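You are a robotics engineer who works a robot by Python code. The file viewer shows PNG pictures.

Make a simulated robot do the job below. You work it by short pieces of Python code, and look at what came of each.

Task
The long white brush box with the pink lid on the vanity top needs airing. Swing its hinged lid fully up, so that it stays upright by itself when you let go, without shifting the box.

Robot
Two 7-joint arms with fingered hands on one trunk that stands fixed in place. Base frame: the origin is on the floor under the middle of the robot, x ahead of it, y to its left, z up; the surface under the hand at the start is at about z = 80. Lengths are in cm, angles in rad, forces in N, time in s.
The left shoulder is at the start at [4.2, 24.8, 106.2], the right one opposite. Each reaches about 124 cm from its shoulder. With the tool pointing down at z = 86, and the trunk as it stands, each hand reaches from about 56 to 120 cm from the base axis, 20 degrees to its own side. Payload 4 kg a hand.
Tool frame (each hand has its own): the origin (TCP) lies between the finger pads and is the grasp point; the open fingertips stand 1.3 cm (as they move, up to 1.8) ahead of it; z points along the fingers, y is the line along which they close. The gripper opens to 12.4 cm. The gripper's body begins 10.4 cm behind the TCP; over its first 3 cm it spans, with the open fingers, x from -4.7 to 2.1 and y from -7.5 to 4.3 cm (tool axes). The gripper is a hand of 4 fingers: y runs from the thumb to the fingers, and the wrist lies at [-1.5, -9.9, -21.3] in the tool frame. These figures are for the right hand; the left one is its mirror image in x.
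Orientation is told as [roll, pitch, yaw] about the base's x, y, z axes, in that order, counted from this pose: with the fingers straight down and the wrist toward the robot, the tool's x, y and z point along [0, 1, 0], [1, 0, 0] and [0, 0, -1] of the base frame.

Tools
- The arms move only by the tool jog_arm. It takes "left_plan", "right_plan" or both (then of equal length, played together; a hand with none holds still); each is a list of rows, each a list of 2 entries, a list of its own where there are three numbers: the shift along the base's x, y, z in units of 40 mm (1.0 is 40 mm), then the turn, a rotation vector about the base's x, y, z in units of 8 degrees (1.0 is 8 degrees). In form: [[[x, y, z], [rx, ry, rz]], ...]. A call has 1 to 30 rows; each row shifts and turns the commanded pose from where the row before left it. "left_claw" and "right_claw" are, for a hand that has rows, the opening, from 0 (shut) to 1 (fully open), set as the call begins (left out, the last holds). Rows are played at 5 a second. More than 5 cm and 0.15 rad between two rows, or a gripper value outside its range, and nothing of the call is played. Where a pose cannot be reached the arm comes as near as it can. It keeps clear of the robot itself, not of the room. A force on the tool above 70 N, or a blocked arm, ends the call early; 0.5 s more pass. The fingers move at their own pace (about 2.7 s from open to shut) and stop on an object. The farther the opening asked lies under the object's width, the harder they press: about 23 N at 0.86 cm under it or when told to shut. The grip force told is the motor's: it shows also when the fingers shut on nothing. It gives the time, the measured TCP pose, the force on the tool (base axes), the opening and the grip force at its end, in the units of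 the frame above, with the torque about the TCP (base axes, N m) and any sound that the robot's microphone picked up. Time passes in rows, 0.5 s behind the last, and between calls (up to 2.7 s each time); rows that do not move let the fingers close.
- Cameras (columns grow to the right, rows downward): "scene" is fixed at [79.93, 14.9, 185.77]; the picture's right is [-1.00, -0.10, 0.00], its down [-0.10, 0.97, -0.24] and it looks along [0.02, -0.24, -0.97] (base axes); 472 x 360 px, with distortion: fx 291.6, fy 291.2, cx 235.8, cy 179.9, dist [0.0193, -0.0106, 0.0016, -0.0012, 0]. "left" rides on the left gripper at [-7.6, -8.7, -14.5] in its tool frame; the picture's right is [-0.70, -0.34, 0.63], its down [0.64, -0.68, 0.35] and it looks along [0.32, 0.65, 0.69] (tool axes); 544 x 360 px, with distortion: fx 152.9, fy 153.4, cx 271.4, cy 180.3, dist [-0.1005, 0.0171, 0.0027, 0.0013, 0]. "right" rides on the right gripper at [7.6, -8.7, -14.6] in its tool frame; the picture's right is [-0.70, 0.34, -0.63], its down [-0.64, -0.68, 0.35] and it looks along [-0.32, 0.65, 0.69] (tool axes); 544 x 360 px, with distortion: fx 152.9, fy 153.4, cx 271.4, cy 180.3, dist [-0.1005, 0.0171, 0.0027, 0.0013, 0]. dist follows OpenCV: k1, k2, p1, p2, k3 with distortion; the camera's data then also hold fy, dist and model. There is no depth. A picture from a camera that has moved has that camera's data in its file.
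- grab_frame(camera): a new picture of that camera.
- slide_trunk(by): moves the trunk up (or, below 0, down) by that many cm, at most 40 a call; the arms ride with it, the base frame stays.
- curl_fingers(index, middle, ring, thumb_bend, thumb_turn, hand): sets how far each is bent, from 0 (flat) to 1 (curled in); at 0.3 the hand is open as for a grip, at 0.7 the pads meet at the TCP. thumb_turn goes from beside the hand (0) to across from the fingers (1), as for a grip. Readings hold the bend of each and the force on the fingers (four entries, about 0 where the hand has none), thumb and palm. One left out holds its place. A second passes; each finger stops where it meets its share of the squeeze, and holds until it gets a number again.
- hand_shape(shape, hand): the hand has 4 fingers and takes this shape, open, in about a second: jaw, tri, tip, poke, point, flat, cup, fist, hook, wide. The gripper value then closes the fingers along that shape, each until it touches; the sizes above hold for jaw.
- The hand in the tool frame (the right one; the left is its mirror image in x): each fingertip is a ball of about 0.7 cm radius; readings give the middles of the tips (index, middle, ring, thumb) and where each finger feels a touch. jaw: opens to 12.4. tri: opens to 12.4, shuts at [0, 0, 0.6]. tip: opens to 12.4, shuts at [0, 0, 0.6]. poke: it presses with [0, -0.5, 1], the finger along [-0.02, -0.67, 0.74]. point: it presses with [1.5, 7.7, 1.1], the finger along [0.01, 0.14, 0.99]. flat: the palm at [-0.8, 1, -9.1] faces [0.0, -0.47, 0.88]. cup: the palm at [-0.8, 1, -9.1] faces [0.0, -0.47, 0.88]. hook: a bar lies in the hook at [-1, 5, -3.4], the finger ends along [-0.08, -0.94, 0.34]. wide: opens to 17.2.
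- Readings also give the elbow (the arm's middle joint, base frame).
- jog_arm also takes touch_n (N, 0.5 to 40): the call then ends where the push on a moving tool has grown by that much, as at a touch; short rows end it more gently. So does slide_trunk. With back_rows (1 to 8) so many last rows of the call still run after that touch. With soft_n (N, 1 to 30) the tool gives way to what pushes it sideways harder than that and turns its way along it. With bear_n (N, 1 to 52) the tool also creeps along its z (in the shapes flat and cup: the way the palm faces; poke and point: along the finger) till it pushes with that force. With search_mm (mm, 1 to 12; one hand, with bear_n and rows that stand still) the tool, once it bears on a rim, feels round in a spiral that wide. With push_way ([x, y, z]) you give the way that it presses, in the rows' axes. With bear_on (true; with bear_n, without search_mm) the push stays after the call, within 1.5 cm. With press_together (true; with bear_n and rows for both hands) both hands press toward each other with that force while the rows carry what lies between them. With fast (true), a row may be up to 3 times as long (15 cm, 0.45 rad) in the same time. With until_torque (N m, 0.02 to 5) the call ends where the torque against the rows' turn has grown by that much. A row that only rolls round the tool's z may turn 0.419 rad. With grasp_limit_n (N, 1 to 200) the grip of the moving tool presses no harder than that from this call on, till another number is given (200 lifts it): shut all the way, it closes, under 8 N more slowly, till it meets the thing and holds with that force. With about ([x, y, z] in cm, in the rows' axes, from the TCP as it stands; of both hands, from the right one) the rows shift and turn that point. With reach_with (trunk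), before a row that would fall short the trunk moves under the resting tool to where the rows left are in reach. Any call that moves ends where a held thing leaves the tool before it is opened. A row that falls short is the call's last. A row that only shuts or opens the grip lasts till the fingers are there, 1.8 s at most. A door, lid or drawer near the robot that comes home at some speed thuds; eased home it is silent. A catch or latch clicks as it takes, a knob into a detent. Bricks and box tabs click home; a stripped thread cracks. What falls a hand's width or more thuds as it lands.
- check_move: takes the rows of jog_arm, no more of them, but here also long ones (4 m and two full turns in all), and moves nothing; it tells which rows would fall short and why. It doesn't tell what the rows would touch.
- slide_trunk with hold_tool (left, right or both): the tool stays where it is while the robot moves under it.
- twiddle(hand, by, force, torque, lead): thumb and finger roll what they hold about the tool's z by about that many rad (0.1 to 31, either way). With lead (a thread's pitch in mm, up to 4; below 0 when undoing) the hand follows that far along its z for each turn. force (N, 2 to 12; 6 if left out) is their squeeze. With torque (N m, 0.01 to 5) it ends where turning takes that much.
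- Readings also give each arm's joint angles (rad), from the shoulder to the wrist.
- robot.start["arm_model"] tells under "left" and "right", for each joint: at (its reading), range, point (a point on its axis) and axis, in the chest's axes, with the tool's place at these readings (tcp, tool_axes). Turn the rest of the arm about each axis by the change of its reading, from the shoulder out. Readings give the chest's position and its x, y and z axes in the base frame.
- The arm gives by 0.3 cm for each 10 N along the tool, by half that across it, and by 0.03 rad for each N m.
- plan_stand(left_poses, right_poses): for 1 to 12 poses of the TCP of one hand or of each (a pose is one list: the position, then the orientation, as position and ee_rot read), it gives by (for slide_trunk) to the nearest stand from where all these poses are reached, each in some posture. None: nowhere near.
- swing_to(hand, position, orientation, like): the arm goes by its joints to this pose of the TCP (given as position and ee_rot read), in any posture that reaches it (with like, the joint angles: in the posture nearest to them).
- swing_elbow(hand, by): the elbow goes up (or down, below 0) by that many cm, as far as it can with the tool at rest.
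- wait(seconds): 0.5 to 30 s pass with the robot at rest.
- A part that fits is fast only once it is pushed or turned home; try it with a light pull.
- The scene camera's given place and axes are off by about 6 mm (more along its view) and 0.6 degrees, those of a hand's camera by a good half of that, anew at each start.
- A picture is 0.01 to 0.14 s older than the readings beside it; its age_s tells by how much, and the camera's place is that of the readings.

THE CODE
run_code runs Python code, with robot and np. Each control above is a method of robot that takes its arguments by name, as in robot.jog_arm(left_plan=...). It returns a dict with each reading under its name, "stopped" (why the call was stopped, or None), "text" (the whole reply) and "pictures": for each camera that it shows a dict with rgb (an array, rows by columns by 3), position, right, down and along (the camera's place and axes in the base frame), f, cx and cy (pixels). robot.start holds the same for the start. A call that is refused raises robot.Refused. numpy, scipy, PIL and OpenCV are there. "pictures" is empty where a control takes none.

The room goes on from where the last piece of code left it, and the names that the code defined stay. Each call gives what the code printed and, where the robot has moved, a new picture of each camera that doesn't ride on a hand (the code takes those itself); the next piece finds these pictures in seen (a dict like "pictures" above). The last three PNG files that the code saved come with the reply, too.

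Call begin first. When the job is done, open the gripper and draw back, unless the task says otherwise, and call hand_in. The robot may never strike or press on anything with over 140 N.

Request:
begin()

```text
The code runs in /workdir/runs/start0.
clock: 0.0
left_position: [81.64, 30.32, 110.74]
left_ee_rot: [0.0, 0.002, -0.001]
left_contact_force: [-0.4, -0.3, -0.1]
left_torque: [0.0, -0.01, 0.0]
left_finger_gap: 12.36
left_gripper_force: 0.0
left_shape: jaw
left_bend: [0.3, 0.3, 0.3, 0.3, 0.98]
left_finger forces: [0.0, 0.0, 0.0, 0.0, 0.0, 0.0]
left_fingertips: [[-0.77, 6.89, 0.51], [0.87, 6.88, 0.46], [2.6, 6.99, 0.02], [-0.01, -6.91, 0.12]]
left_joint angles: [1.396, 0.55, -0.452, 1.681, 0.757, -1.97, 0.482]
left_elbow: [47.92, 50.87, 94.75]
right_position: [56.27, -29.01, 115.56]
right_ee_rot: [0.001, 0.002, -0.001]
right_contact_force: [0.0, 0.5, 0.1]
right_torque: [0.0, -0.01, -0.02]
right_finger_gap: 12.36
right_gripper_force: 0.1
right_shape: jaw
right_bend: [0.3, 0.3, 0.3, 0.3, 0.98]
right_finger forces: [0.0, 0.0, 0.0, 0.1, 0.0, 0.1]
right_fingertips: [[0.74, 6.9, 0.48], [-0.85, 6.83, 0.46], [-2.58, 7.06, -0.06], [-0.03, -6.84, 0.14]]
right_joint angles: [1.618, 0.941, -0.654, 2.196, 1.361, -2.016, 1.007]
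right_elbow: [36.63, -65.49, 105.59]
trunk travel left (down, up): [-22.5, 25.3]
chest position: [0.82, -0.05, 106.58]
chest axes: [[0.9874, 0.0001, -0.1585], [0.0, 1.0, 0.0007], [0.1585, -0.0007, 0.9874]]
at 0 s; pictures: scene
```

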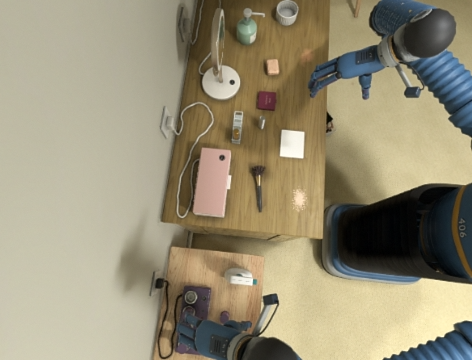

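```python
from PIL import Image
import cv2
print(robot.start.keys())
for k,v in robot.start['pictures'].items():
    print(k,{a:b for a,b in v.items() if a!='rgb'})
def grab(c):
    r=robot.grab_frame(camera=c)
    return r['pictures'][c]
def save(p,name,s=2,crop=None):
    im=Image.fromarray(p['rgb'])
    if crop: im=im.crop(crop)
    im=im.resize((int(im.width*s),int(im.height*s)),Image.BICUBIC)
    im.save(name)
S0=grab('scene'); L0=grab('left'); R0=grab('right')
save(S0,'s.png',6,(150,110,330,270)); save(L0,'l.png',2); save(R0,'r.png',2)
for p in (S0,L0,R0): print({a:b for a,b in p.items() if a!='rgb'})
print(robot.start['arm_model'])
```

```text
dict_keys(['stopped', 'text', 'clock', 'left_position', 'left_ee_rot', 'left_contact_force', 'left_torque', 'left_finger_gap', 'left_gripper_force', 'left_shape', 'left_bend', 'left_finger forces', 'left_fingertips', 'left_joint angles', 'left_elbow', 'right_position', 'right_ee_rot', 'right_contact_force', 'right_torque', 'right_finger_gap', 'right_gripper_force', 'right_shape', 'right_bend', 'right_finger forces', 'right_fingertips', 'right_joint angles', 'right_elbow', 'trunk travel left (down, up)', 'chest position', 'chest axes', 'pictures', 'arm_model'])
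scene {'position': array([ 79.93,  14.9 , 185.77]), 'right': array([-0.9951, -0.0991,  0.    ]), 'down': array([-0.0962,  0.9659, -0.2402]), 'along': array([ 0.0238, -0.239 , -0.9707]), 'f': 291.6, 'cx': 235.8, 'cy': 179.9, 'fy': 291.2, 'dist': array([ 0.0193, -0.0106,  0.0016, -0.0012,  0.    ]), 'model': 'radial', 'age_s': 0.142}
right {'position': array([ 47.59, -21.48, 130.08]), 'right': array([ 0.3374, -0.6969,  0.6329]), 'down': array([-0.6825, -0.6442, -0.3454]), 'along': array([ 0.6484, -0.3154, -0.6929]), 'f': 152.9, 'cx': 271.4, 'cy': 180.3, 'fy': 153.4, 'dist': array([-0.1005,  0.0171,  0.0027,  0.0013,  0.    ]), 'model': 'radial', 'age_s': 0.107}
left {'position': array([ 73.04,  22.8 , 125.16]), 'right': array([-0.3364, -0.6962, -0.6342]), 'down': array([-0.6825,  0.6442, -0.3452]), 'along': array([ 0.6488,  0.3168, -0.6919]), 'f': 152.9, 'cx': 271.4, 'cy': 180.3, 'fy': 153.4, 'dist': array([-0.1005,  0.0171,  0.0027,  0.0013,  0.    ]), 'model': 'radial', 'age_s': 0.129}
{'position': array([ 79.93,  14.9 , 185.77]), 'right': array([-0.9951, -0.0991,  0.    ]), 'down': array([-0.0962,  0.9659, -0.2402]), 'along': array([ 0.0238, -0.239 , -0.9707]), 'f': 291.6, 'cx': 235.8, 'cy': 179.9, 'fy': 291.2, 'dist': array([ 0.0193, -0.0106,  0.0016, -0.0012,  0.    ]), 'model': 'radial', 'age_s': 0.142}
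{'position': array([ 73.04,  22.8 , 125.16]), 'right': array([-0.3364, -0.6962, -0.6342]), 'down': array([-0.6825,  0.6442, -0.3452]), 'along': array([ 0.6488,  0.3168, -0.6919]), 'f': 152.9, 'cx': 271.4, 'cy': 180.3, 'fy': 153.4, 'dist': array([-0.1005,  0.0171,  0.0027,  0.0013,  0.    ]), 'model': 'radial', 'age_s': 0.129}
{'position': array([ 47.59, -21.48, 130.08]), 'right': array([ 0.3374, -0.6969,  0.6329]), 'down': array([-0.6825, -0.6442, -0.3454]), 'along': array([ 0.6484, -0.3154, -0.6929]), 'f': 152.9, 'cx': 271.4, 'cy': 180.3, 'fy': 153.4, 'dist': array([-0.1005,  0.0171,  0.0027,  0.0013,  0.    ]), 'model': 'radial', 'age_s': 0.107}
{'left': {'at': [1.39626, 0.54978, -0.45169, 1.68005, 0.75817, -1.96978, 0.48206], 'range': [[-1.15192, 2.96706], [-0.40143, 2.56563], [-2.56563, 2.56563], [0.03491, 2.51327], [-2.86234, 2.86234], [-2.00713, 2.00713], [-3.00197, 3.00197]], 'point': [[3.38, 16.35, 0.12], [3.38, 24.88, 0.11], [16.49, 33.03, -2.13], [48.46, 50.68, -4.25], [56.0, 45.88, 8.76], [65.21, 31.97, 36.82], [69.19, 31.96, 33.02]], 'axis': [[-0.0001, -1.0, 0.0007], [0.1681, 0.0006, 0.9858], [-0.8405, -0.5224, 0.1437], [0.39, -0.7675, -0.5088], [-0.2821, 0.4264, -0.8594], [-0.3195, -0.8864, -0.3349], [-0.7239, 0.0003, 0.6899]], 'slides': [False, False, False, False, False, False, False], 'tcp': [78.46, 30.46, 17.39], 'tool_axes': [[-0.0003, 1.0, -0.0008], [0.9866, 0.0004, 0.163], [0.163, -0.0007, -0.9866]]}, 'right': {'at': [1.61792, 0.94126, -0.65432, 2.19493, 1.36066, -2.01586, 1.00723], 'range': [[-1.15192, 2.96706], [-0.40143, 2.56563], [-2.56563, 2.56563], [0.03491, 2.51327], [-2.86234, 2.86234], [-2.00713, 2.00713], [-3.00197, 3.00197]], 'point': [[3.38, -16.2, 0.14], [3.37, -24.73, 0.15], [12.55, -37.34, 0.64], [35.59, -65.45, 4.78], [38.62, -55.36, 16.53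], [39.32, -30.43, 37.6], [43.3, -30.44, 33.8]], 'axis': [[-0.0001, -1.0, 0.0007], [0.0527, -0.0007, -0.9986], [0.5879, -0.8083, 0.0316], [-0.6725, -0.4667, 0.5744], [0.0213, 0.7636, 0.6454], [0.5833, -0.5337, 0.6123], [0.7237, -0.0007, -0.6901]], 'slides': [False, False, False, False, False, False, False], 'tcp': [52.56, -28.95, 18.17], 'tool_axes': [[0.0002, 1.0, -0.0009], [0.9867, 0.0, 0.1627], [0.1627, -0.0009, -0.9867]]}}
at 0 s; pictures: s.png, l.png, r.png
```

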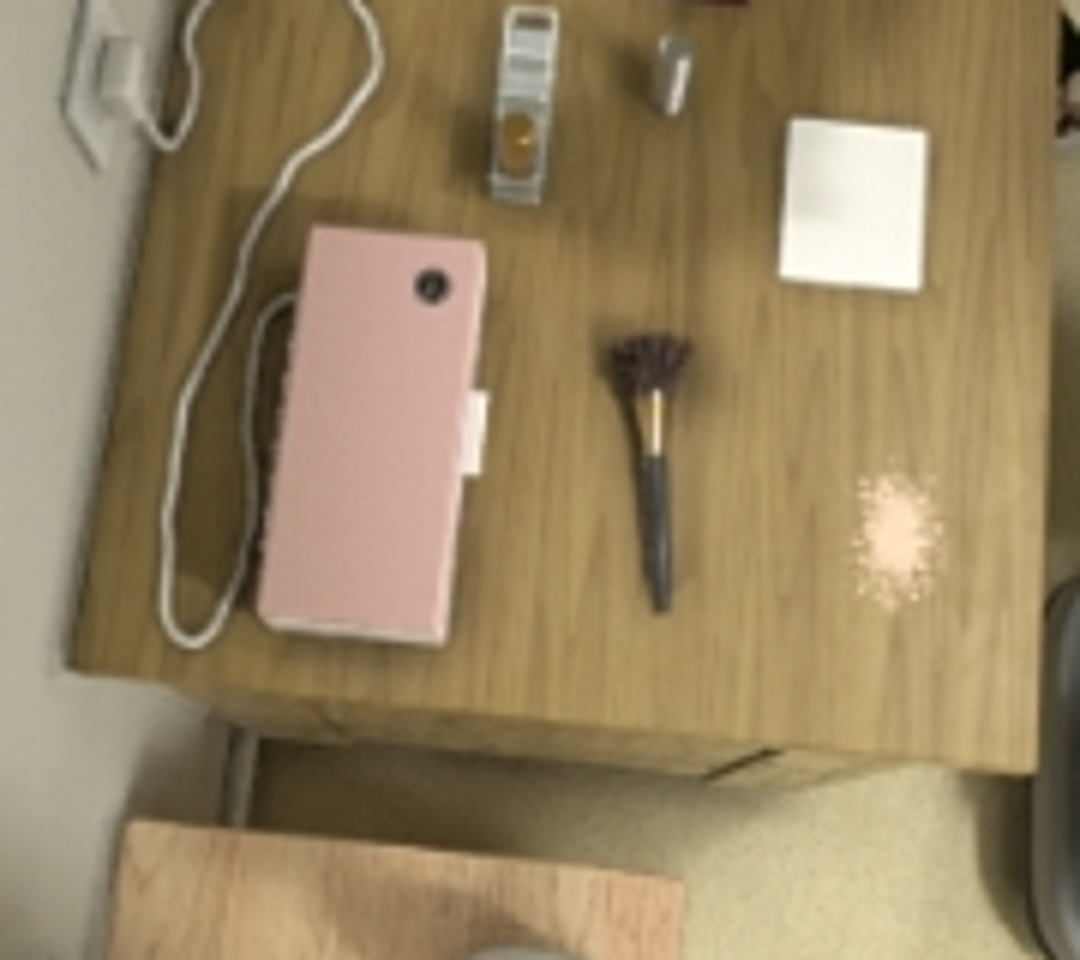

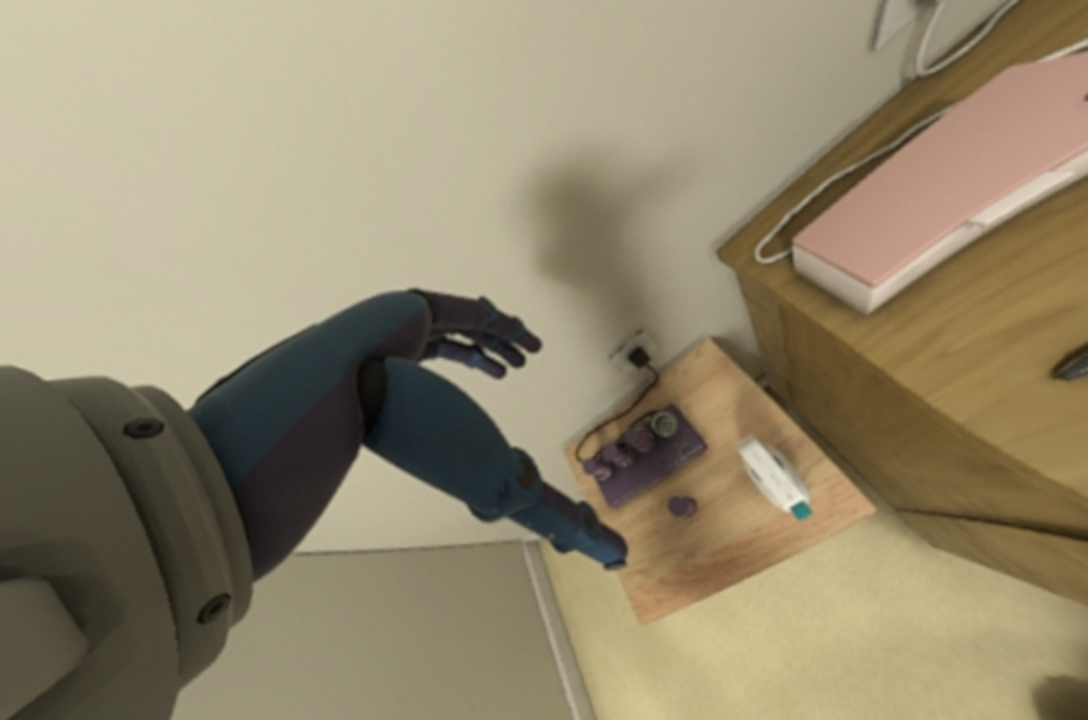

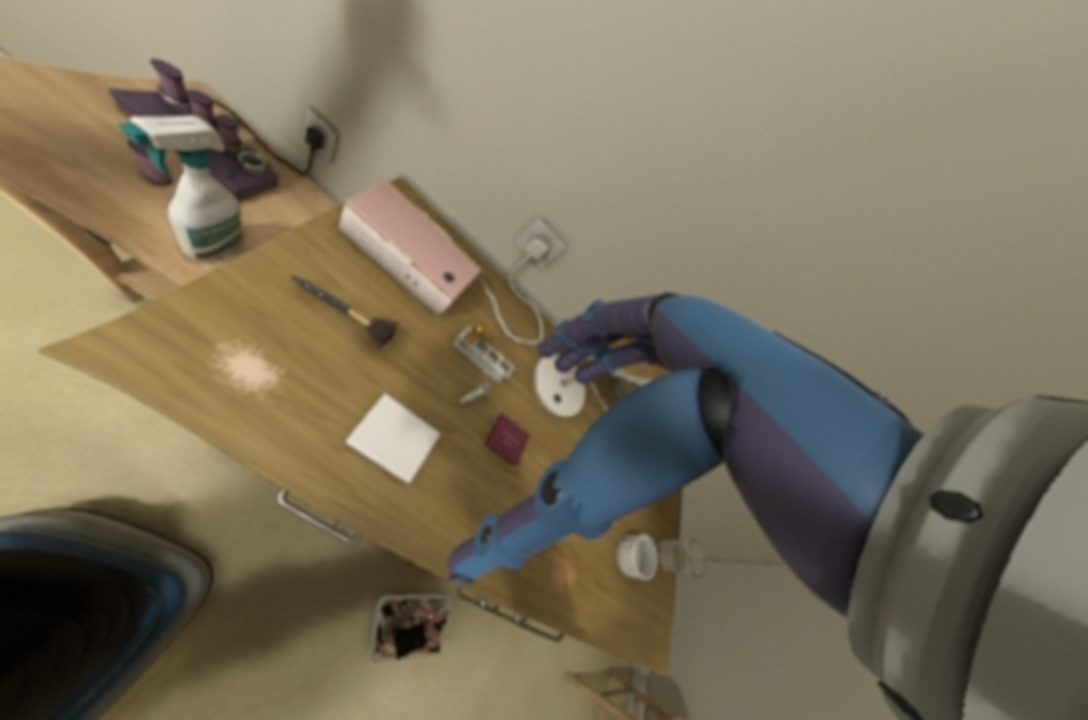

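```python
def K(p): return np.array([[p['f'],0,p['cx']],[0,p['fy'],p['cy']],[0,0,1.]])
def Rc(p): return np.array([p['right'],p['down'],p['along']])
def ray(p,u,v):
    x=cv2.undistortPointsIter(np.array([[[u,v]]],float),K(p),np.array(p['dist']),None,None,(3,100,1e-9))[0,0]
    d=Rc(p).T@np.array([x[0],x[1],1]); return np.array(p['position']),d/np.linalg.norm(d)
def onz(p,u,v,z):
    o,d=ray(p,u,v); return o+d*(z-o[2])/d[2]
def tri(obs):
    A=np.zeros((3,3));b=np.zeros(3);rs=[]
    for p,u,v in obs:
        o,d=ray(p,u,v);M=np.eye(3)-np.outer(d,d);A+=M;b+=M@o;rs.append((o,M))
    x=np.linalg.solve(A,b); return x.round(2),[round(float(np.linalg.norm(M@(x-o))),2) for o,M in rs]
def proj(p,X):
    X=np.atleast_2d(np.array(X,float)); c=(X-p['position'])@Rc(p).T
    return cv2.projectPoints(c,np.zeros(3),np.zeros(3),K(p),np.array(p['dist']))[0][:,0]
def s6(x,y): return (150+(x+.5)/6-.5,110+(y+.5)/6-.5)
def h2(x,y): return ((x+.5)/2-.5,(y+.5)/2-.5)
print('front-left top',tri([(S0,*s6(445,626)),(L0,*h2(873,286)),(R0,*h2(345,203))]))
print('back-left top',tri([(S0,*s6(260,612)),(L0,*h2(793,240)),(R0,*h2(389,184))]))
print('front-right',tri([(S0,*s6(485,241)),(R0,*h2(450,301))]))
print('back-right',tri([(S0,*s6(313,226)),(R0,*h2(481,269))]))
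print('table corner',tri([(S0,*s6(68,668)),(L0,*h2(717,254)),(R0,*h2(400,177))]))
print('table corner2',tri([(S0,*s6(1036,772)),(R0,*h2(40,351))]))
print('button',tri([(S0,*s6(431,286)),(R0,*h2(448,277))]))
save(R0,'r.png',8,(150,75,270,175)); save(L0,'l.png',6,(370,10,544,170))
```

```text
front-left top (array([85.  ,  2.96, 86.41]), [0.34, 0.37, 0.69])
back-left top (array([95.51,  2.9 , 86.38]), [0.32, 0.4, 0.5])
front-right (array([ 85.21, -20.39,  85.19]), [0.59, 0.59])
back-right (array([ 95.68, -20.17,  86.37]), [0.29, 0.29])
table corner (array([107.34,   6.9 ,  79.29]), [0.72, 0.41, 0.75])
table corner2 (array([48.91,  7.15, 78.39]), [0.48, 0.48])
button (array([ 88.14, -17.04,  86.24]), [0.41, 0.41])
at 0 s; pictures: r.png, l.png
```

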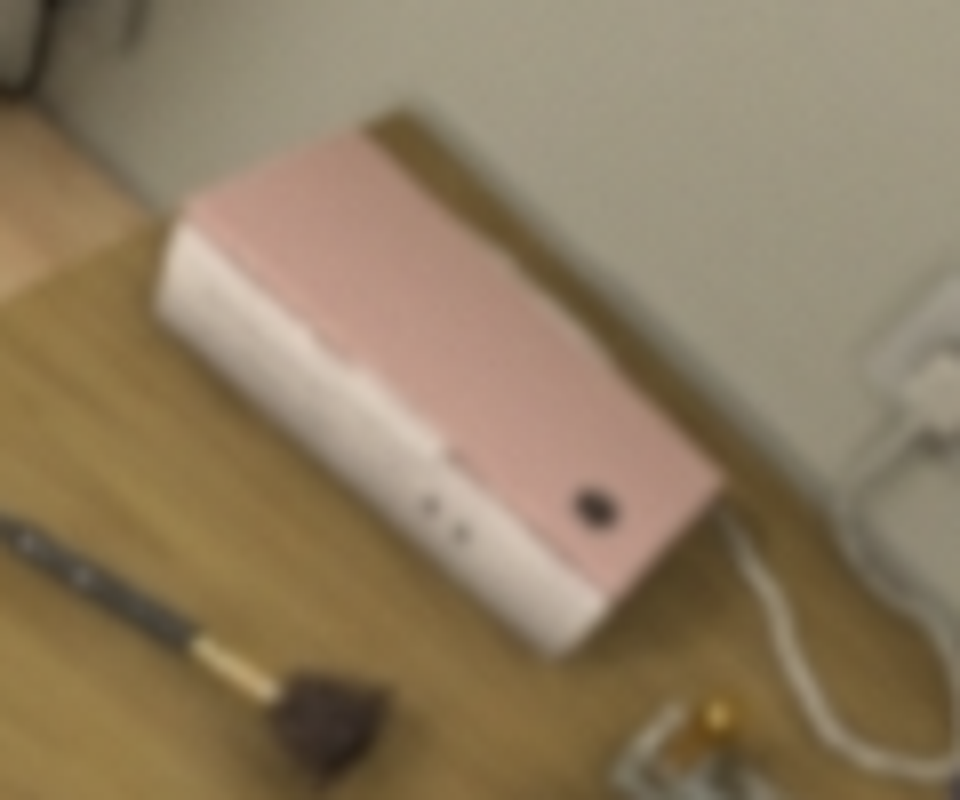

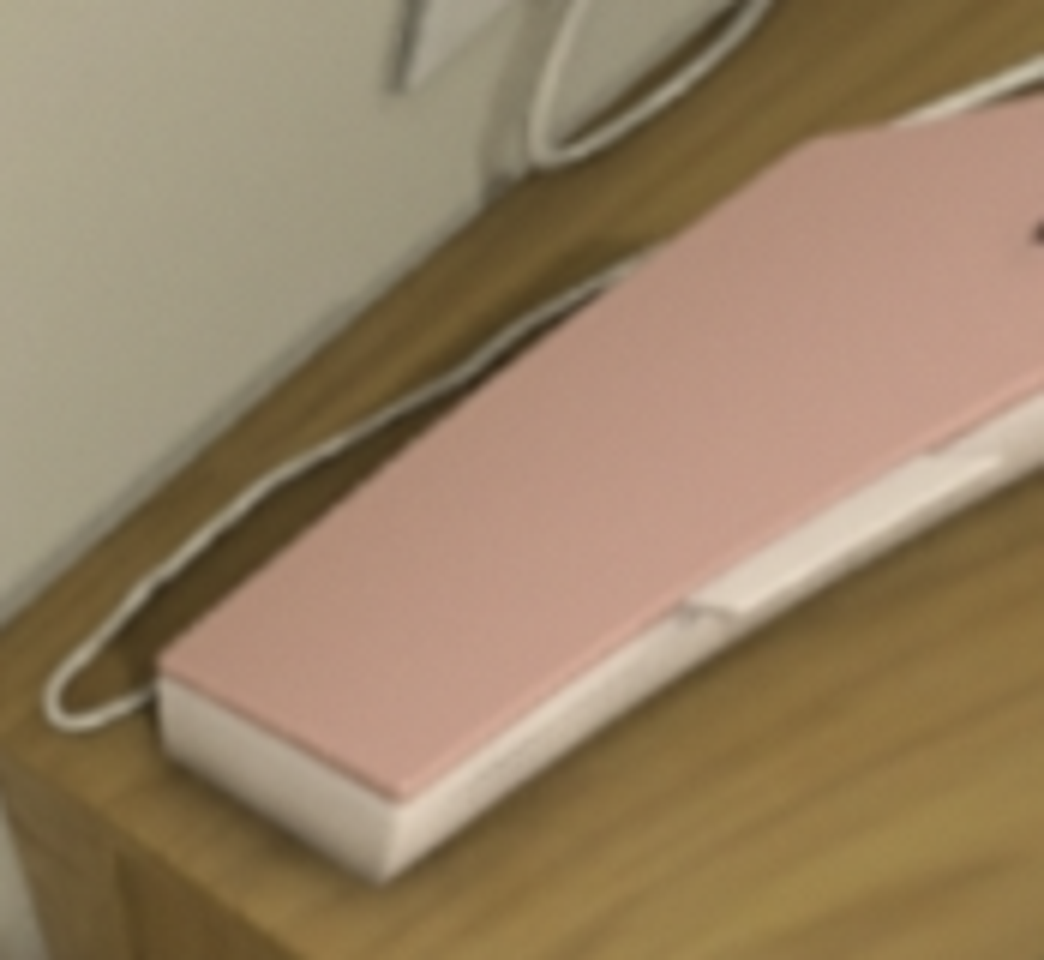

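```python
from scipy.spatial.transform import Rotation as Rot
B0=np.array([[0,1,0],[1,0,0],[0,0,-1.]]).T
st=dict(robot.start)
def upd(r):
    global st
    st.update({k:v for k,v in r.items() if k!='pictures'}); return r
def Rt(h): return Rot.from_euler('xyz',st[h+'_ee_rot']).as_matrix()@B0
def tips(h): return np.array(st[h+'_position'])+np.array(st[h+'_fingertips'])@Rt(h).T
def rows_to(h,pos,rpy=None,step=2.5,astep=0.08):
    d=np.array(pos,float)-np.array(st[h+'_position'])
    w=np.zeros(3) if rpy is None else (Rot.from_euler('xyz',rpy)*Rot.from_euler('xyz',st[h+'_ee_rot']).inv()).as_rotvec()
    n=int(max(1,np.ceil(np.linalg.norm(d)/step),np.ceil(np.linalg.norm(w)/astep)))
    return [[(d/n/4).tolist(),(w/n/np.radians(8)).tolist()]]*n
def show(h):
    print(h,'stopped',st['stopped'],'pos',st[h+'_position'],'rot',st[h+'_ee_rot'],'F',st[h+'_contact_force'],'ff',st[h+'_finger forces'],'elbow',st[h+'_elbow'])
def go(h,pos,rpy=None,step=2.5,astep=0.08,**kw):
    r=upd(robot.jog_arm(**{h+'_plan':rows_to(h,pos,rpy,step,astep)},**kw)); show(h); return r
r=upd(robot.hand_shape(shape='flat',hand='right')); print(r['text'])
print(robot.check_move(right_plan=rows_to('right',[64,-8,102],[0,0,0]))['text'])
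print(robot.check_move(left_plan=rows_to('left',[88,22,100],[0,0,-0.8]))['text'])
```

```text
clock: 0.9
left_position: [81.67, 30.34, 110.77]
left_ee_rot: [0.002, 0.002, -0.001]
left_contact_force: [0.8, -0.7, -0.9]
left_torque: [-0.02, 0.0, -0.01]
left_finger_gap: 12.36
left_gripper_force: 0.1
left_shape: jaw
left_bend: [0.3, 0.3, 0.3, 0.3, 0.98]
left_finger forces: [0.0, 0.0, 0.0, 0.0, 0.0, 0.0]
left_fingertips: [[-0.77, 6.89, 0.51], [0.87, 6.88, 0.46], [2.6, 6.99, 0.02], [-0.01, -6.91, 0.12]]
left_joint angles: [1.398, 0.55, -0.452, 1.679, 0.757, -1.97, 0.482]
left_elbow: [48.08, 50.52, 94.76]
right_position: [56.3, -29.0, 115.59]
right_ee_rot: [0.002, 0.002, -0.001]
right_contact_force: [-0.7, 0.4, -0.2]
right_torque: [0.01, 0.0, 0.01]
right_finger_gap: 11.62
right_gripper_force: 0.1
right_shape: flat
right_bend: [0.03, 0.02, 0.03, 0.99, 0.06]
right_finger forces: [0.1, 0.0, 0.0, 0.0, 0.0, 0.0]
right_fingertips: [[1.16, 11.56, -2.12], [-1.07, 12.69, -1.74], [-3.36, 11.64, -2.11], [5.48, 7.32, -5.18]]
right_joint angles: [1.618, 0.941, -0.654, 2.194, 1.361, -2.016, 1.009]
right_elbow: [36.63, -65.49, 105.59]
trunk travel left (down, up): [-22.5, 25.3]
chest position: [0.84, -0.05, 106.58]
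chest axes: [[0.9874, 0.0001, -0.1585], [0.0, 1.0, 0.0007], [0.1585, -0.0007, 0.9874]]
every row is in reach
right fingertips at the last pose, as now bent (base frame): [[75.3, -6.8, 104.4], [76.5, -9.1, 103.9], [75.4, -11.3, 104.3], [71.1, -2.5, 107.3]]
every row is in reach
left fingertips at the last pose, as now bent (base frame): [[92.1, 16.6, 99.6], [93.3, 17.8, 99.6], [94.6, 18.9, 100.1], [83.0, 27.0, 99.9]]
at 1 s; pictures: scene
```

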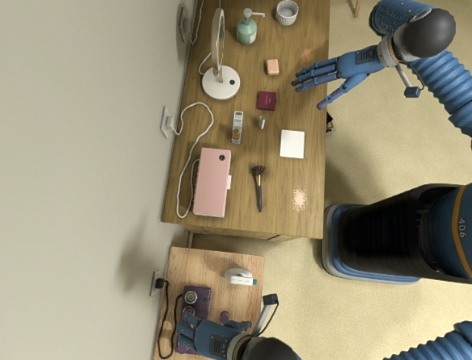

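```python
go('right',[64,-8,115.5],[0,0,0]); go('right',[66,-8,96],[0,0,0])
go('left',[86,24,100],[0,0,-0.6])
S1=grab('scene'); L1=grab('left'); R1=grab('right')
save(L1,'l.png',2); save(R1,'r.png',2)
print(tips('right'))
```

```text
right stopped None pos [63.88, -8.19, 115.78] rot [-0.002, -0.001, 0.0] F [0.3, -0.2, 0.2] ff [0.0, 0.0, 0.1, 0.0, 0.1, 0.1] elbow [45.17, -54.08, 120.42]
right stopped None pos [65.92, -7.86, 95.83] rot [-0.002, -0.001, 0.0] F [0.7, 0.0, -0.8] ff [0.1, 0.1, 0.1, 0.0, 0.0, 0.0] elbow [45.89, -55.89, 110.45]
left stopped None pos [85.96, 23.91, 100.04] rot [0.001, 0.002, -0.599] F [-0.1, 0.7, 0.0] ff [0.1, 0.0, 0.1, 0.0, 0.1, 0.0] elbow [47.02, 50.72, 91.35]
[[ 77.89737632  -6.72476228  98.45964345]
 [ 78.9779614   -8.9159379   97.87510492]
 [ 78.04749747 -11.1150135   98.33857377]
 [ 73.77473553  -3.14946943 101.09837683]]
at 9 s; pictures: scene, l.png, r.png
```

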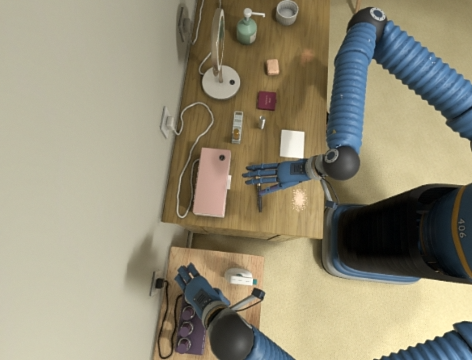

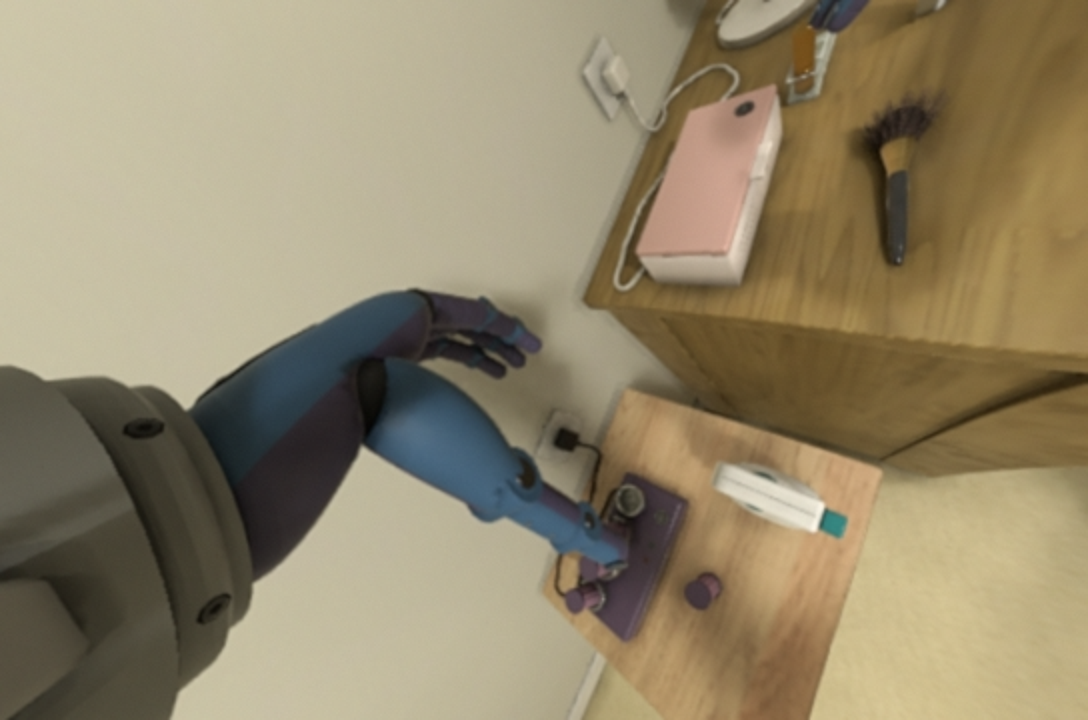

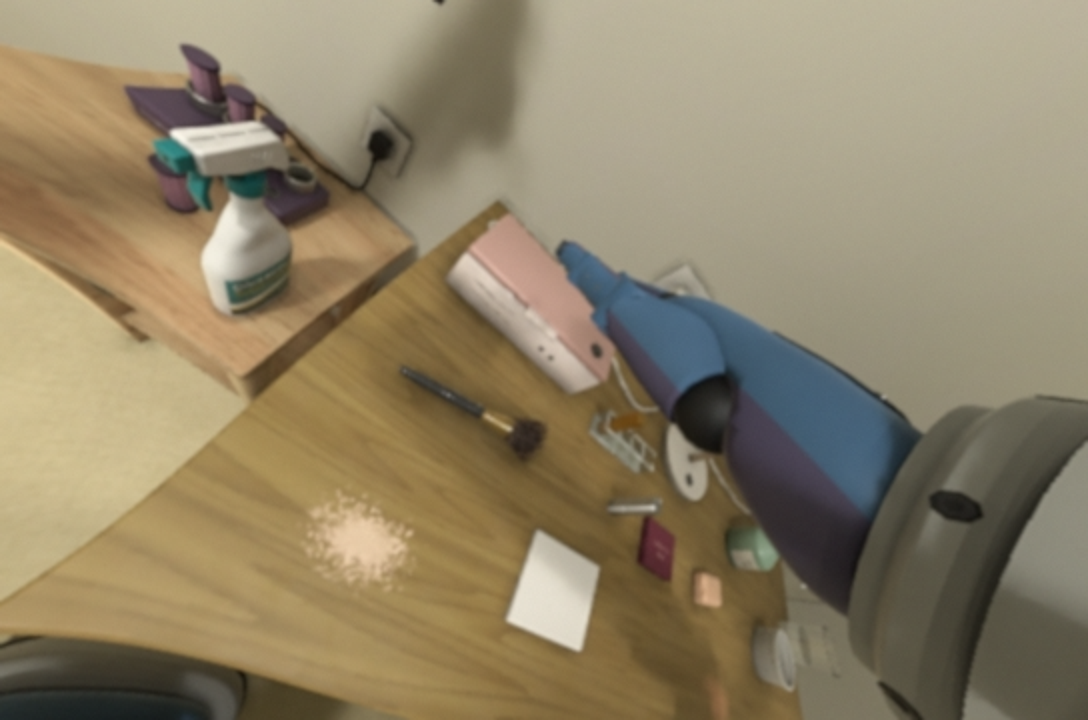

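```python
rw=rows_to('left',[92,20,91],[0,-0.3,-0.9])
print(robot.check_move(left_plan=rw)['text'])
go('left',[92,20,91],[0,-0.3,-0.9])
S2=grab('scene'); L2=grab('left')
save(L2,'l.png',2); save(R1,'r.png',10,(215,95,320,205)); save(L1,'l1.png',7,(300,20,430,155))
print(L2['position'])
```

```text
every row is in reach
left fingertips at the last pose, as now bent (base frame): [[95.5, 14.2, 92.7], [96.8, 15.3, 92.7], [98.1, 16.4, 93.2], [87.8, 25.1, 88.9]]
left stopped None pos [91.91, 20.02, 91.08] rot [0.003, -0.3, -0.898] F [-0.2, 0.4, -0.9] ff [0.0, 0.0, 0.0, 0.0, 0.1, 0.0] elbow [44.83, 48.13, 83.26]
[ 78.08  25.1  102.54]
at 10 s; pictures: scene, l.png, r.png, l1.png
```

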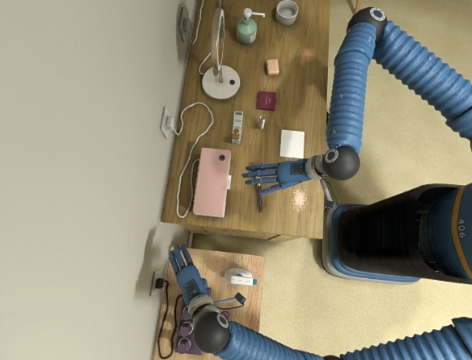

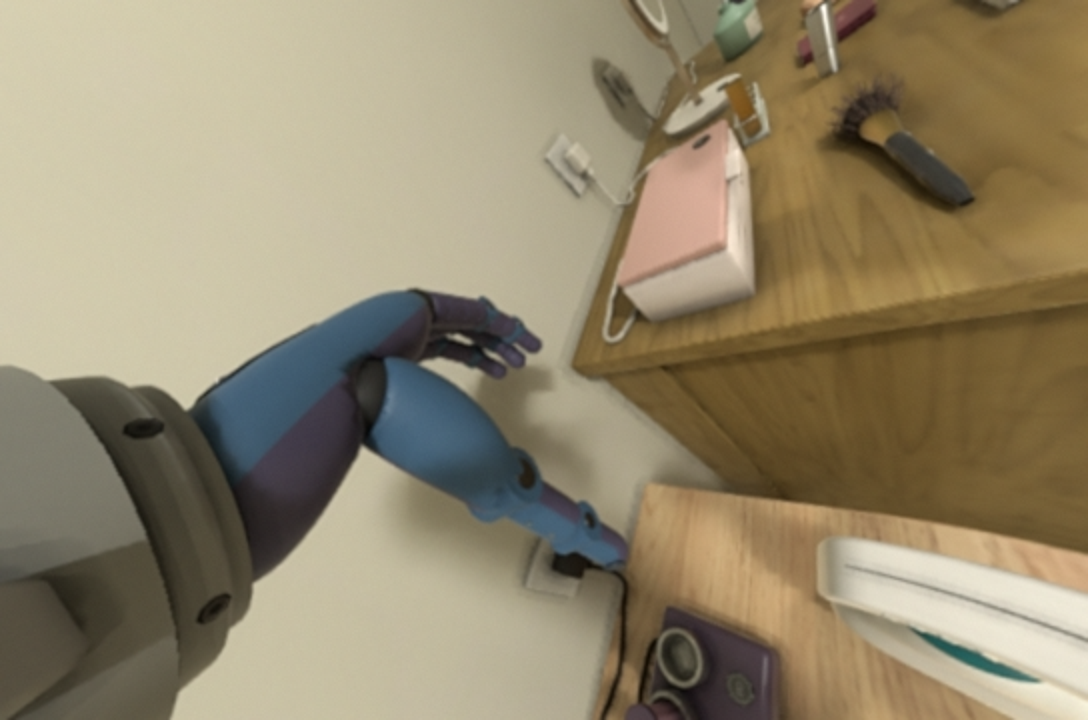

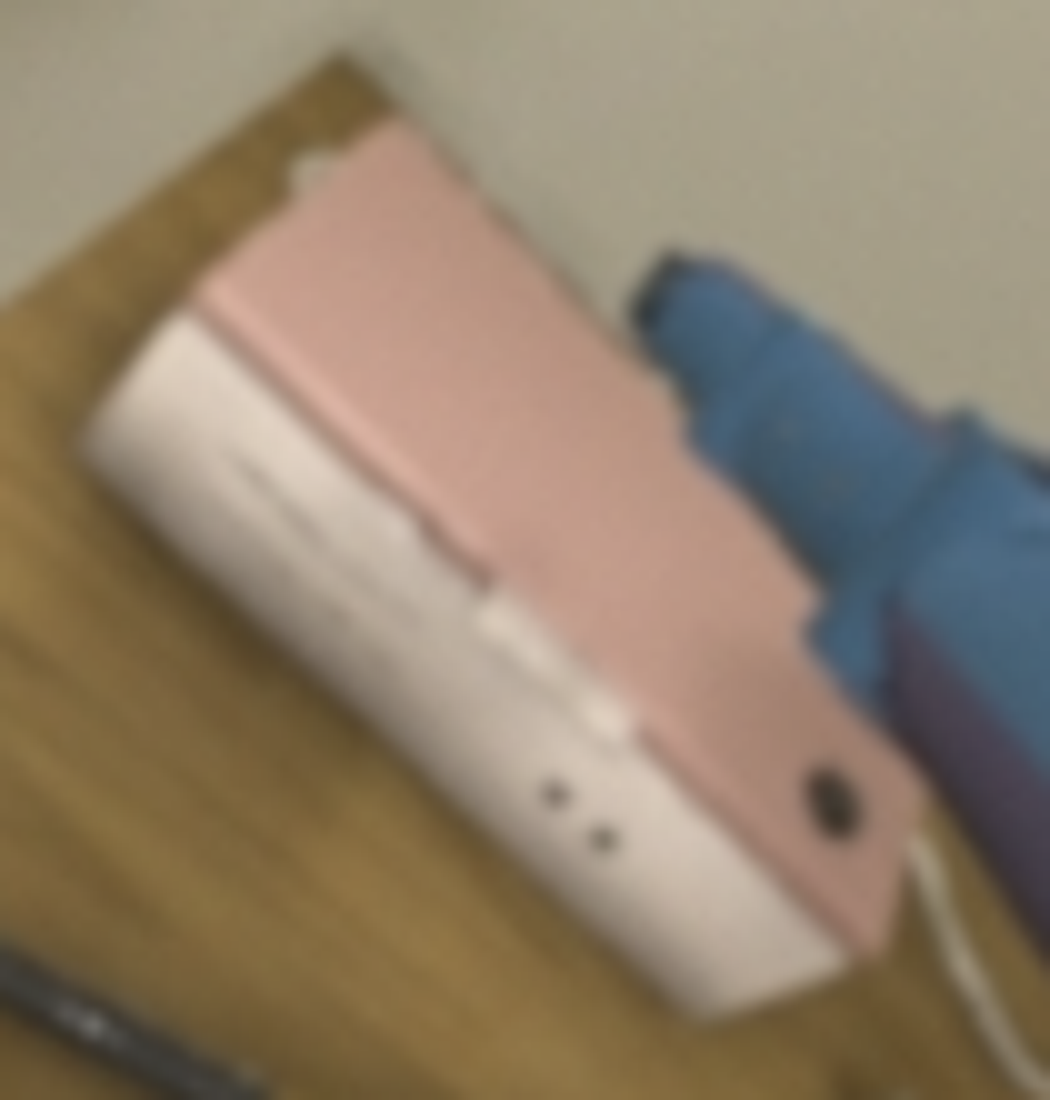

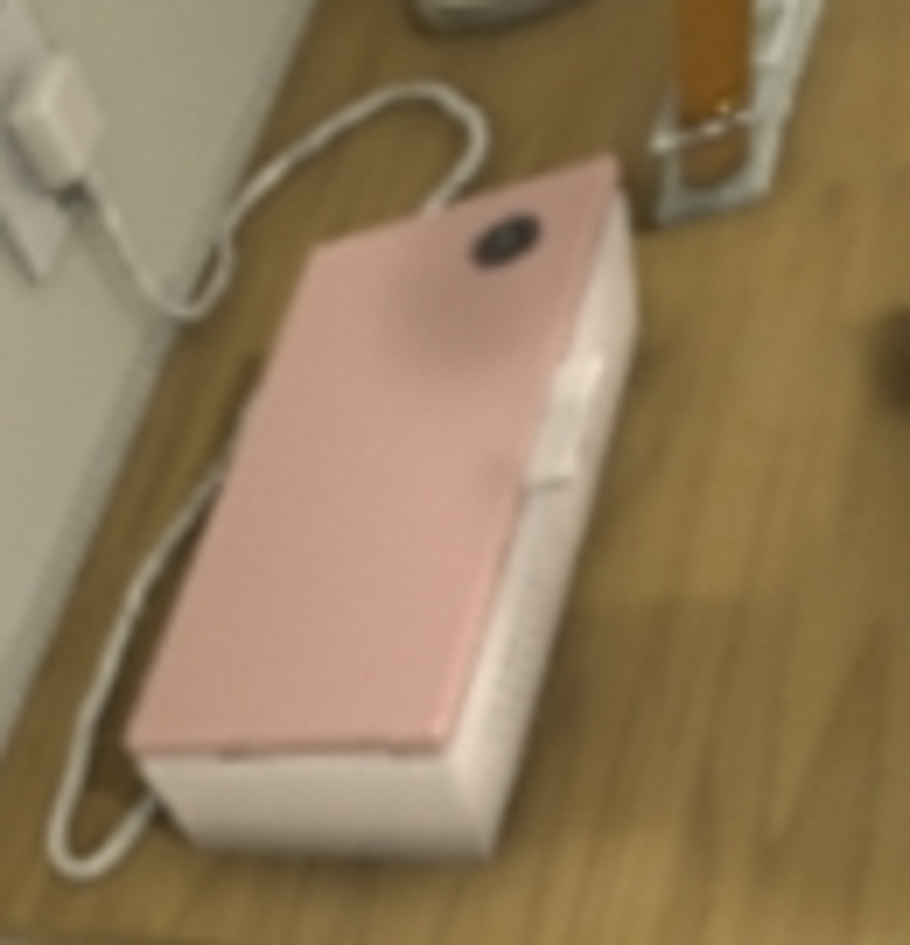

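```python
save(L2,'l.png',9,(295,50,400,170))
def cr(x0,y0,s): return lambda x,y:(x0+(x+.5)/s-.5,y0+(y+.5)/s-.5)
r1=cr(215,95,10); l1=cr(300,20,7); l0=cr(370,10,6); r0=cr(150,75,8)
print('FL top',tri([(S0,*s6(443,624)),(L0,*l0(403,787)),(R0,*r0(192,205)),(R1,*r1(203,285)),(L1,*l1(440,733))]))
print('BL top',tri([(S0,*s6(260,612)),(L0,*l0(158,660)),(R0,*r0(357,130)),(R1,*r1(398,115)),(L1,*l1(125,740))]))
print('FR top',tri([(S0,*s6(483,241)),(R0,*r0(610,588)),(R1,*r1(885,935)),(L1,*l1(612,155))]))
print('BR top',tri([(S0,*s6(313,226)),(R0,*r0(727,475)),(L0,*l0(815,140)),(L1,*l1(315,248))]))
print('FL bot',tri([(L0,*l0(380,885)),(R0,*r0(155,310)),(R1,*r1(78,445)),(L1,*l1(490,860))]))
print('tab L out',tri([(S0,*s6(481,474)),(L0,*l0(742,612)),(R1,*r1(478,622)),(L1,*l1(573,476))]))
print('tab R out',tri([(S0,*s6(488,391)),(L0,*l0(1003,460)),(R1,*r1(620,745)),(L1,*l1(602,357))]))
print('tab L in',tri([(S0,*s6(463,473)),(L0,*l0(690,597)),(R1,*r1(500,592)),(L1,*l1(527,480))]))
```

```text
FL top (array([85.04,  2.82, 86.97]), [0.33, 0.38, 0.52, 0.5, 0.4])
BL top (array([95.27,  2.94, 87.02]), [0.47, 0.16, 0.55, 0.32, 0.58])
FR top (array([ 84.96, -20.08,  87.23]), [0.53, 0.71, 0.09, 0.37])
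BR top (array([ 95.11, -20.12,  87.38]), [0.52, 0.43, 0.1, 0.36])
FL bot (array([84.6 ,  2.98, 80.56]), [0.4, 0.51, 0.27, 0.4])
tab L out (array([83.81, -6.58, 86.53]), [0.48, 0.09, 0.38, 0.45])
tab R out (array([ 83.89, -11.3 ,  86.7 ]), [0.38, 0.07, 0.32, 0.37])
tab L in (array([84.95, -6.53, 86.69]), [0.45, 0.11, 0.39, 0.42])
at 10 s; pictures: l.png
```

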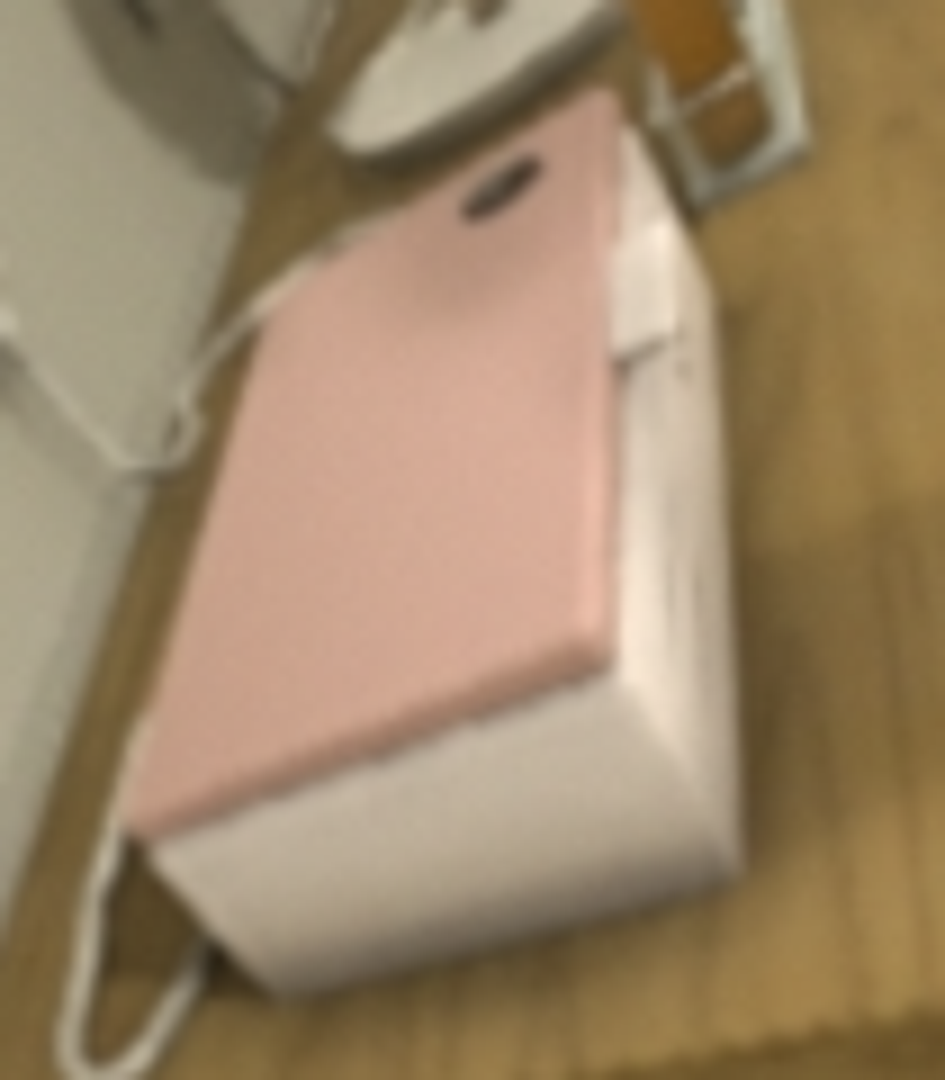

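```python
def tcp_for_tip(tip,rpy,i=1):
    R=Rot.from_euler('xyz',rpy).as_matrix()@B0
    return np.array(tip,float)-R@np.array(TIP)
TIP=[-1.07,12.69,-1.74]
rpy=[0,-0.3,0]
for t in ([80,-8.9,84.8],[88,-8.9,94],[98,-8.9,96]):
    print(robot.check_move(right_plan=rows_to('right',tcp_for_tip(t,rpy),rpy))['text'])
go('right',tcp_for_tip([79,-8.9,90],rpy),rpy)
go('right',tcp_for_tip([81,-8.9,84.8],rpy),rpy,step=1,touch_n=4)
print(tips('right').round(2))
S3=grab('scene'); L3=grab('left'); R3=grab('right')
def mark(p,name,s,crop,pts):
    from PIL import ImageDraw
    im=Image.fromarray(p['rgb']).crop(crop); im=im.resize((im.width*s,im.height*s),Image.BICUBIC); d=ImageDraw.Draw(im)
    for u,v in proj(p,pts):
        x=(u-crop[0]+.5)*s-.5;y=(v-crop[1]+.5)*s-.5; d.ellipse([x-3,y-3,x+3,y+3],fill='red')
    im.save(name)
TAB=[[83.8,-6.55,86.6],[83.8,-11.3,86.6],[85,2.85,87],[95.3,2.9,87]]
mark(L3,'l.png',7,(295,20,445,170),np.vstack([tips('right'),TAB]))
mark(S3,'s.png',8,(180,135,300,230),np.vstack([tips('right'),TAB]))
save(R3,'r.png',2)
```

```text
every row is in reach
right fingertips at the last pose, as now bent (base frame): [[78.9, -6.7, 85.6], [80.1, -9.0, 85.3], [79.1, -11.2, 85.5], [74.2, -3.2, 86.9]]
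every row is in reach
right fingertips at the last pose, as now bent (base frame): [[86.9, -6.6, 94.7], [88.1, -8.9, 94.5], [87.1, -11.1, 94.7], [82.2, -3.1, 96.1]]
every row is in reach
right fingertips at the last pose, as now bent (base frame): [[96.9, -6.7, 96.7], [98.1, -9.0, 96.5], [97.1, -11.2, 96.7], [92.1, -3.2, 98.1]]
right stopped None pos [67.3, -7.78, 84.74] rot [0.002, -0.3, -0.002] F [0.0, 0.2, 0.8] ff [0.0, 0.0, 0.0, 0.0, 0.0, 0.0] elbow [44.93, -57.07, 103.79]
right stopped None pos [69.46, -7.9, 79.45] rot [0.002, -0.298, -0.002] F [0.6, -0.1, 0.6] ff [0.0, 0.1, 0.1, 0.0, 0.0, 0.0] elbow [45.01, -56.75, 100.83]
[[ 80.1   -6.79  85.46]
 [ 81.3   -8.98  85.21]
 [ 80.27 -11.18  85.37]
 [ 75.39  -3.21  86.79]]
at 14 s; pictures: scene, l.png, s.png, r.png
```

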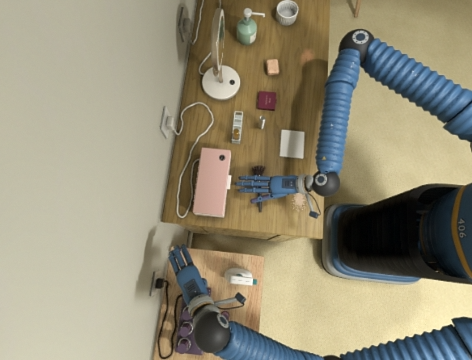

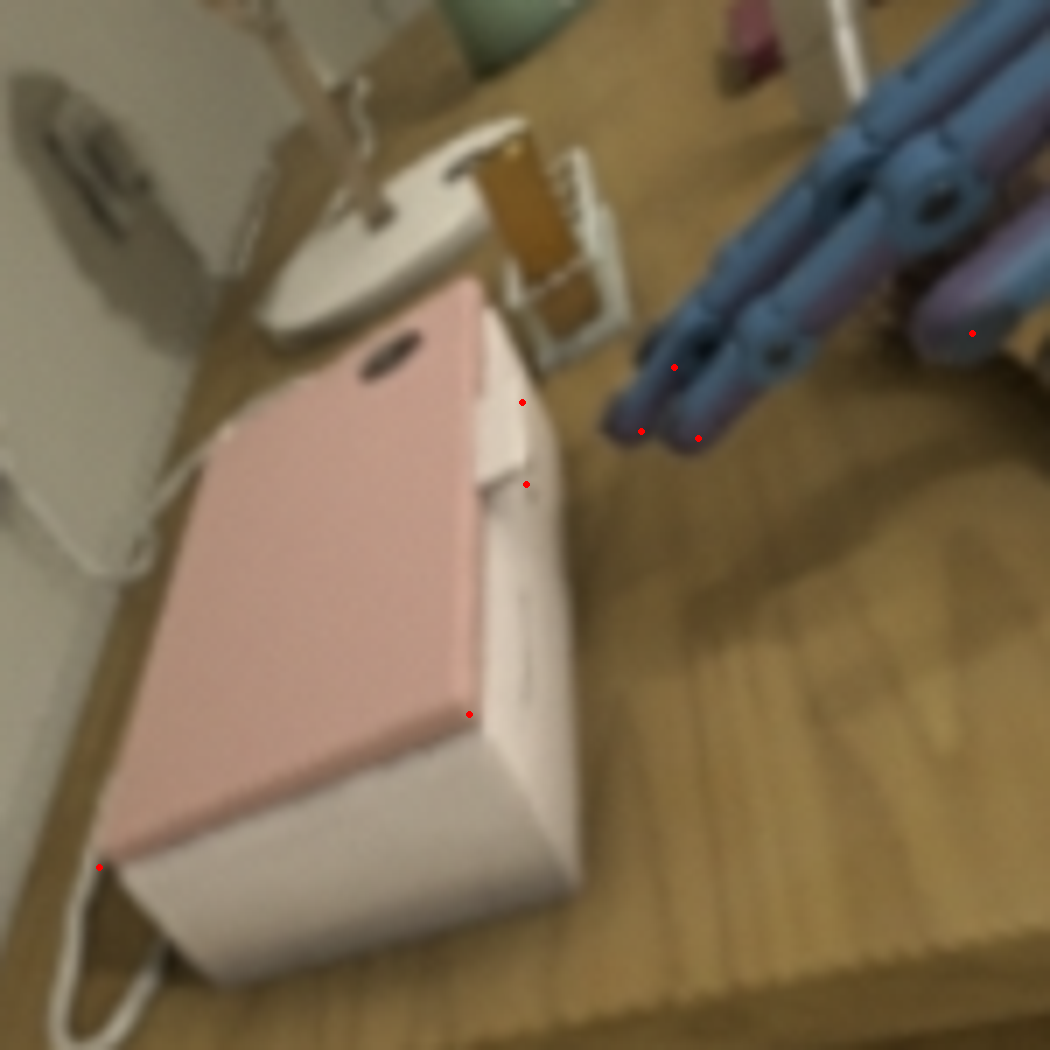

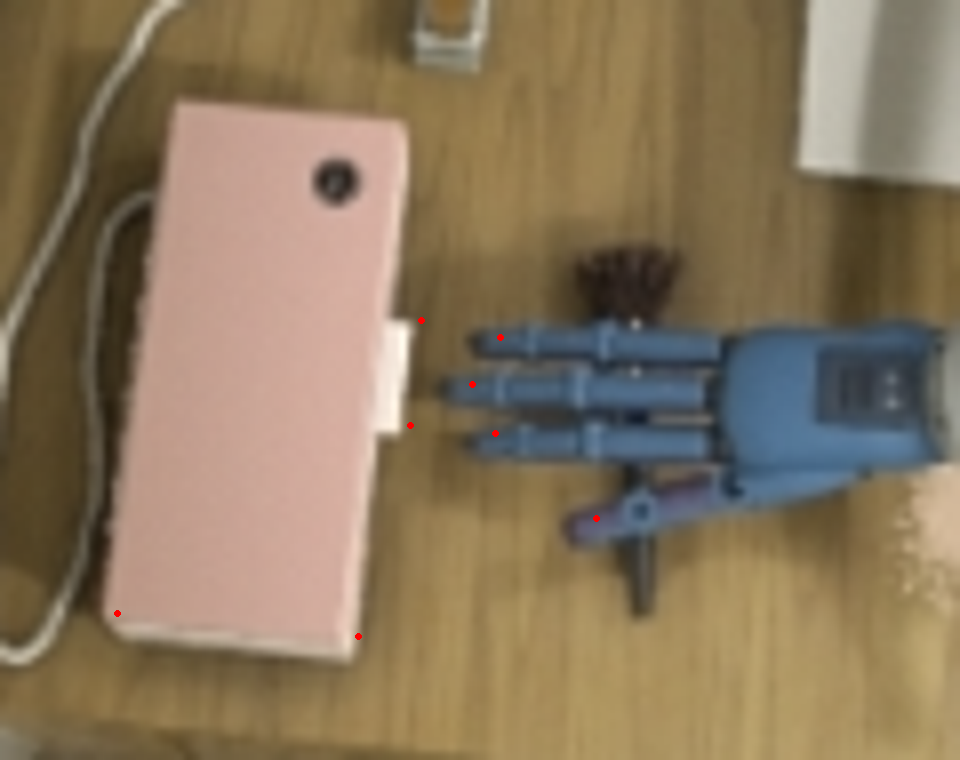

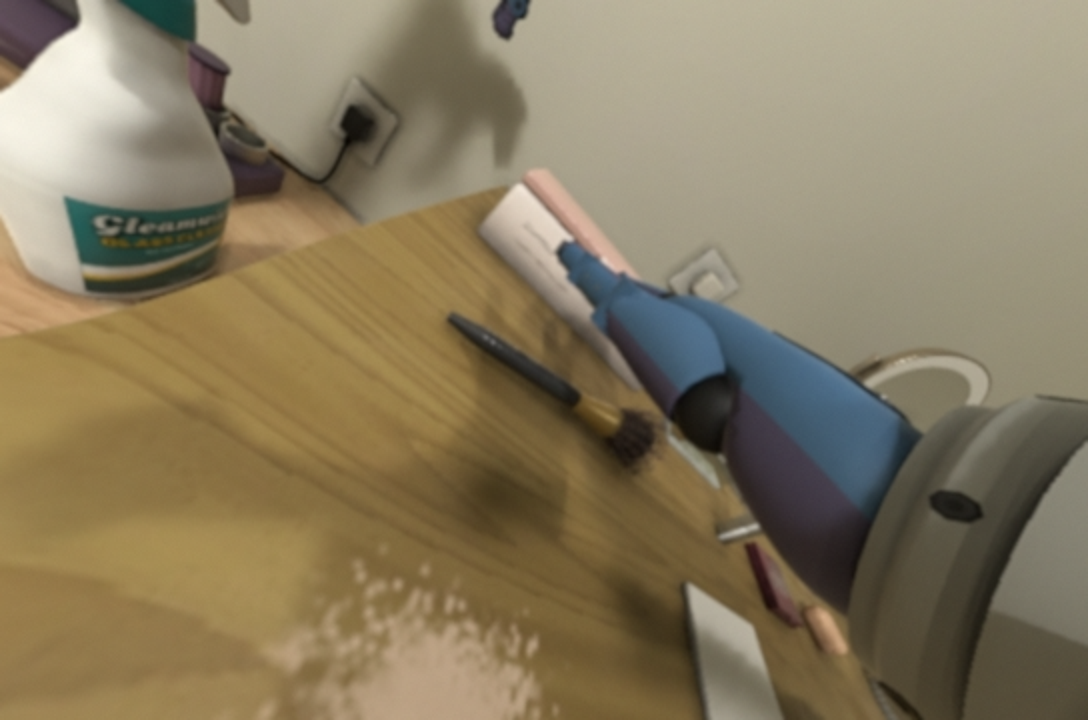

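```python
def tipgo(t,rpy=None,step=0.5,**kw):
    global TIP
    TIP=list(st['right_fingertips'][1])
    return go('right',tcp_for_tip(t,rpy),rpy,step=step,**kw)
def look(extra=TAB):
    global S,L
    S=grab('scene'); L=grab('left')
    mark(L,'l.png',6,(270,0,450,170),np.vstack([tips('right'),extra]))
    mark(S,'s.png',8,(170,135,290,230),np.vstack([tips('right'),extra]))
    print(tips('right').round(2))
tipgo([81.8,-8.9,84.6],rpy)
tipgo([83.6,-8.9,84.6],rpy,step=0.25,touch_n=2)
look()
```

```text
right stopped None pos [70.07, -7.88, 78.81] rot [0.002, -0.298, -0.002] F [-0.5, -0.6, 0.0] ff [0.1, 0.1, 0.0, 0.0, 0.1, 0.1] elbow [45.22, -56.45, 100.32]
right stopped None pos [71.8, -7.95, 78.67] rot [-0.008, -0.307, 0.004] F [0.3, -0.3, 0.0] ff [0.1, 0.0, 0.1, 0.1, 0.0, 0.0] elbow [45.08, -56.3, 100.99]
[[ 82.38  -6.75  84.76]
 [ 83.59  -8.94  84.54]
 [ 82.57 -11.14  84.72]
 [ 77.64  -3.17  86.02]]
at 17 s; pictures: scene, l.png, s.png
```

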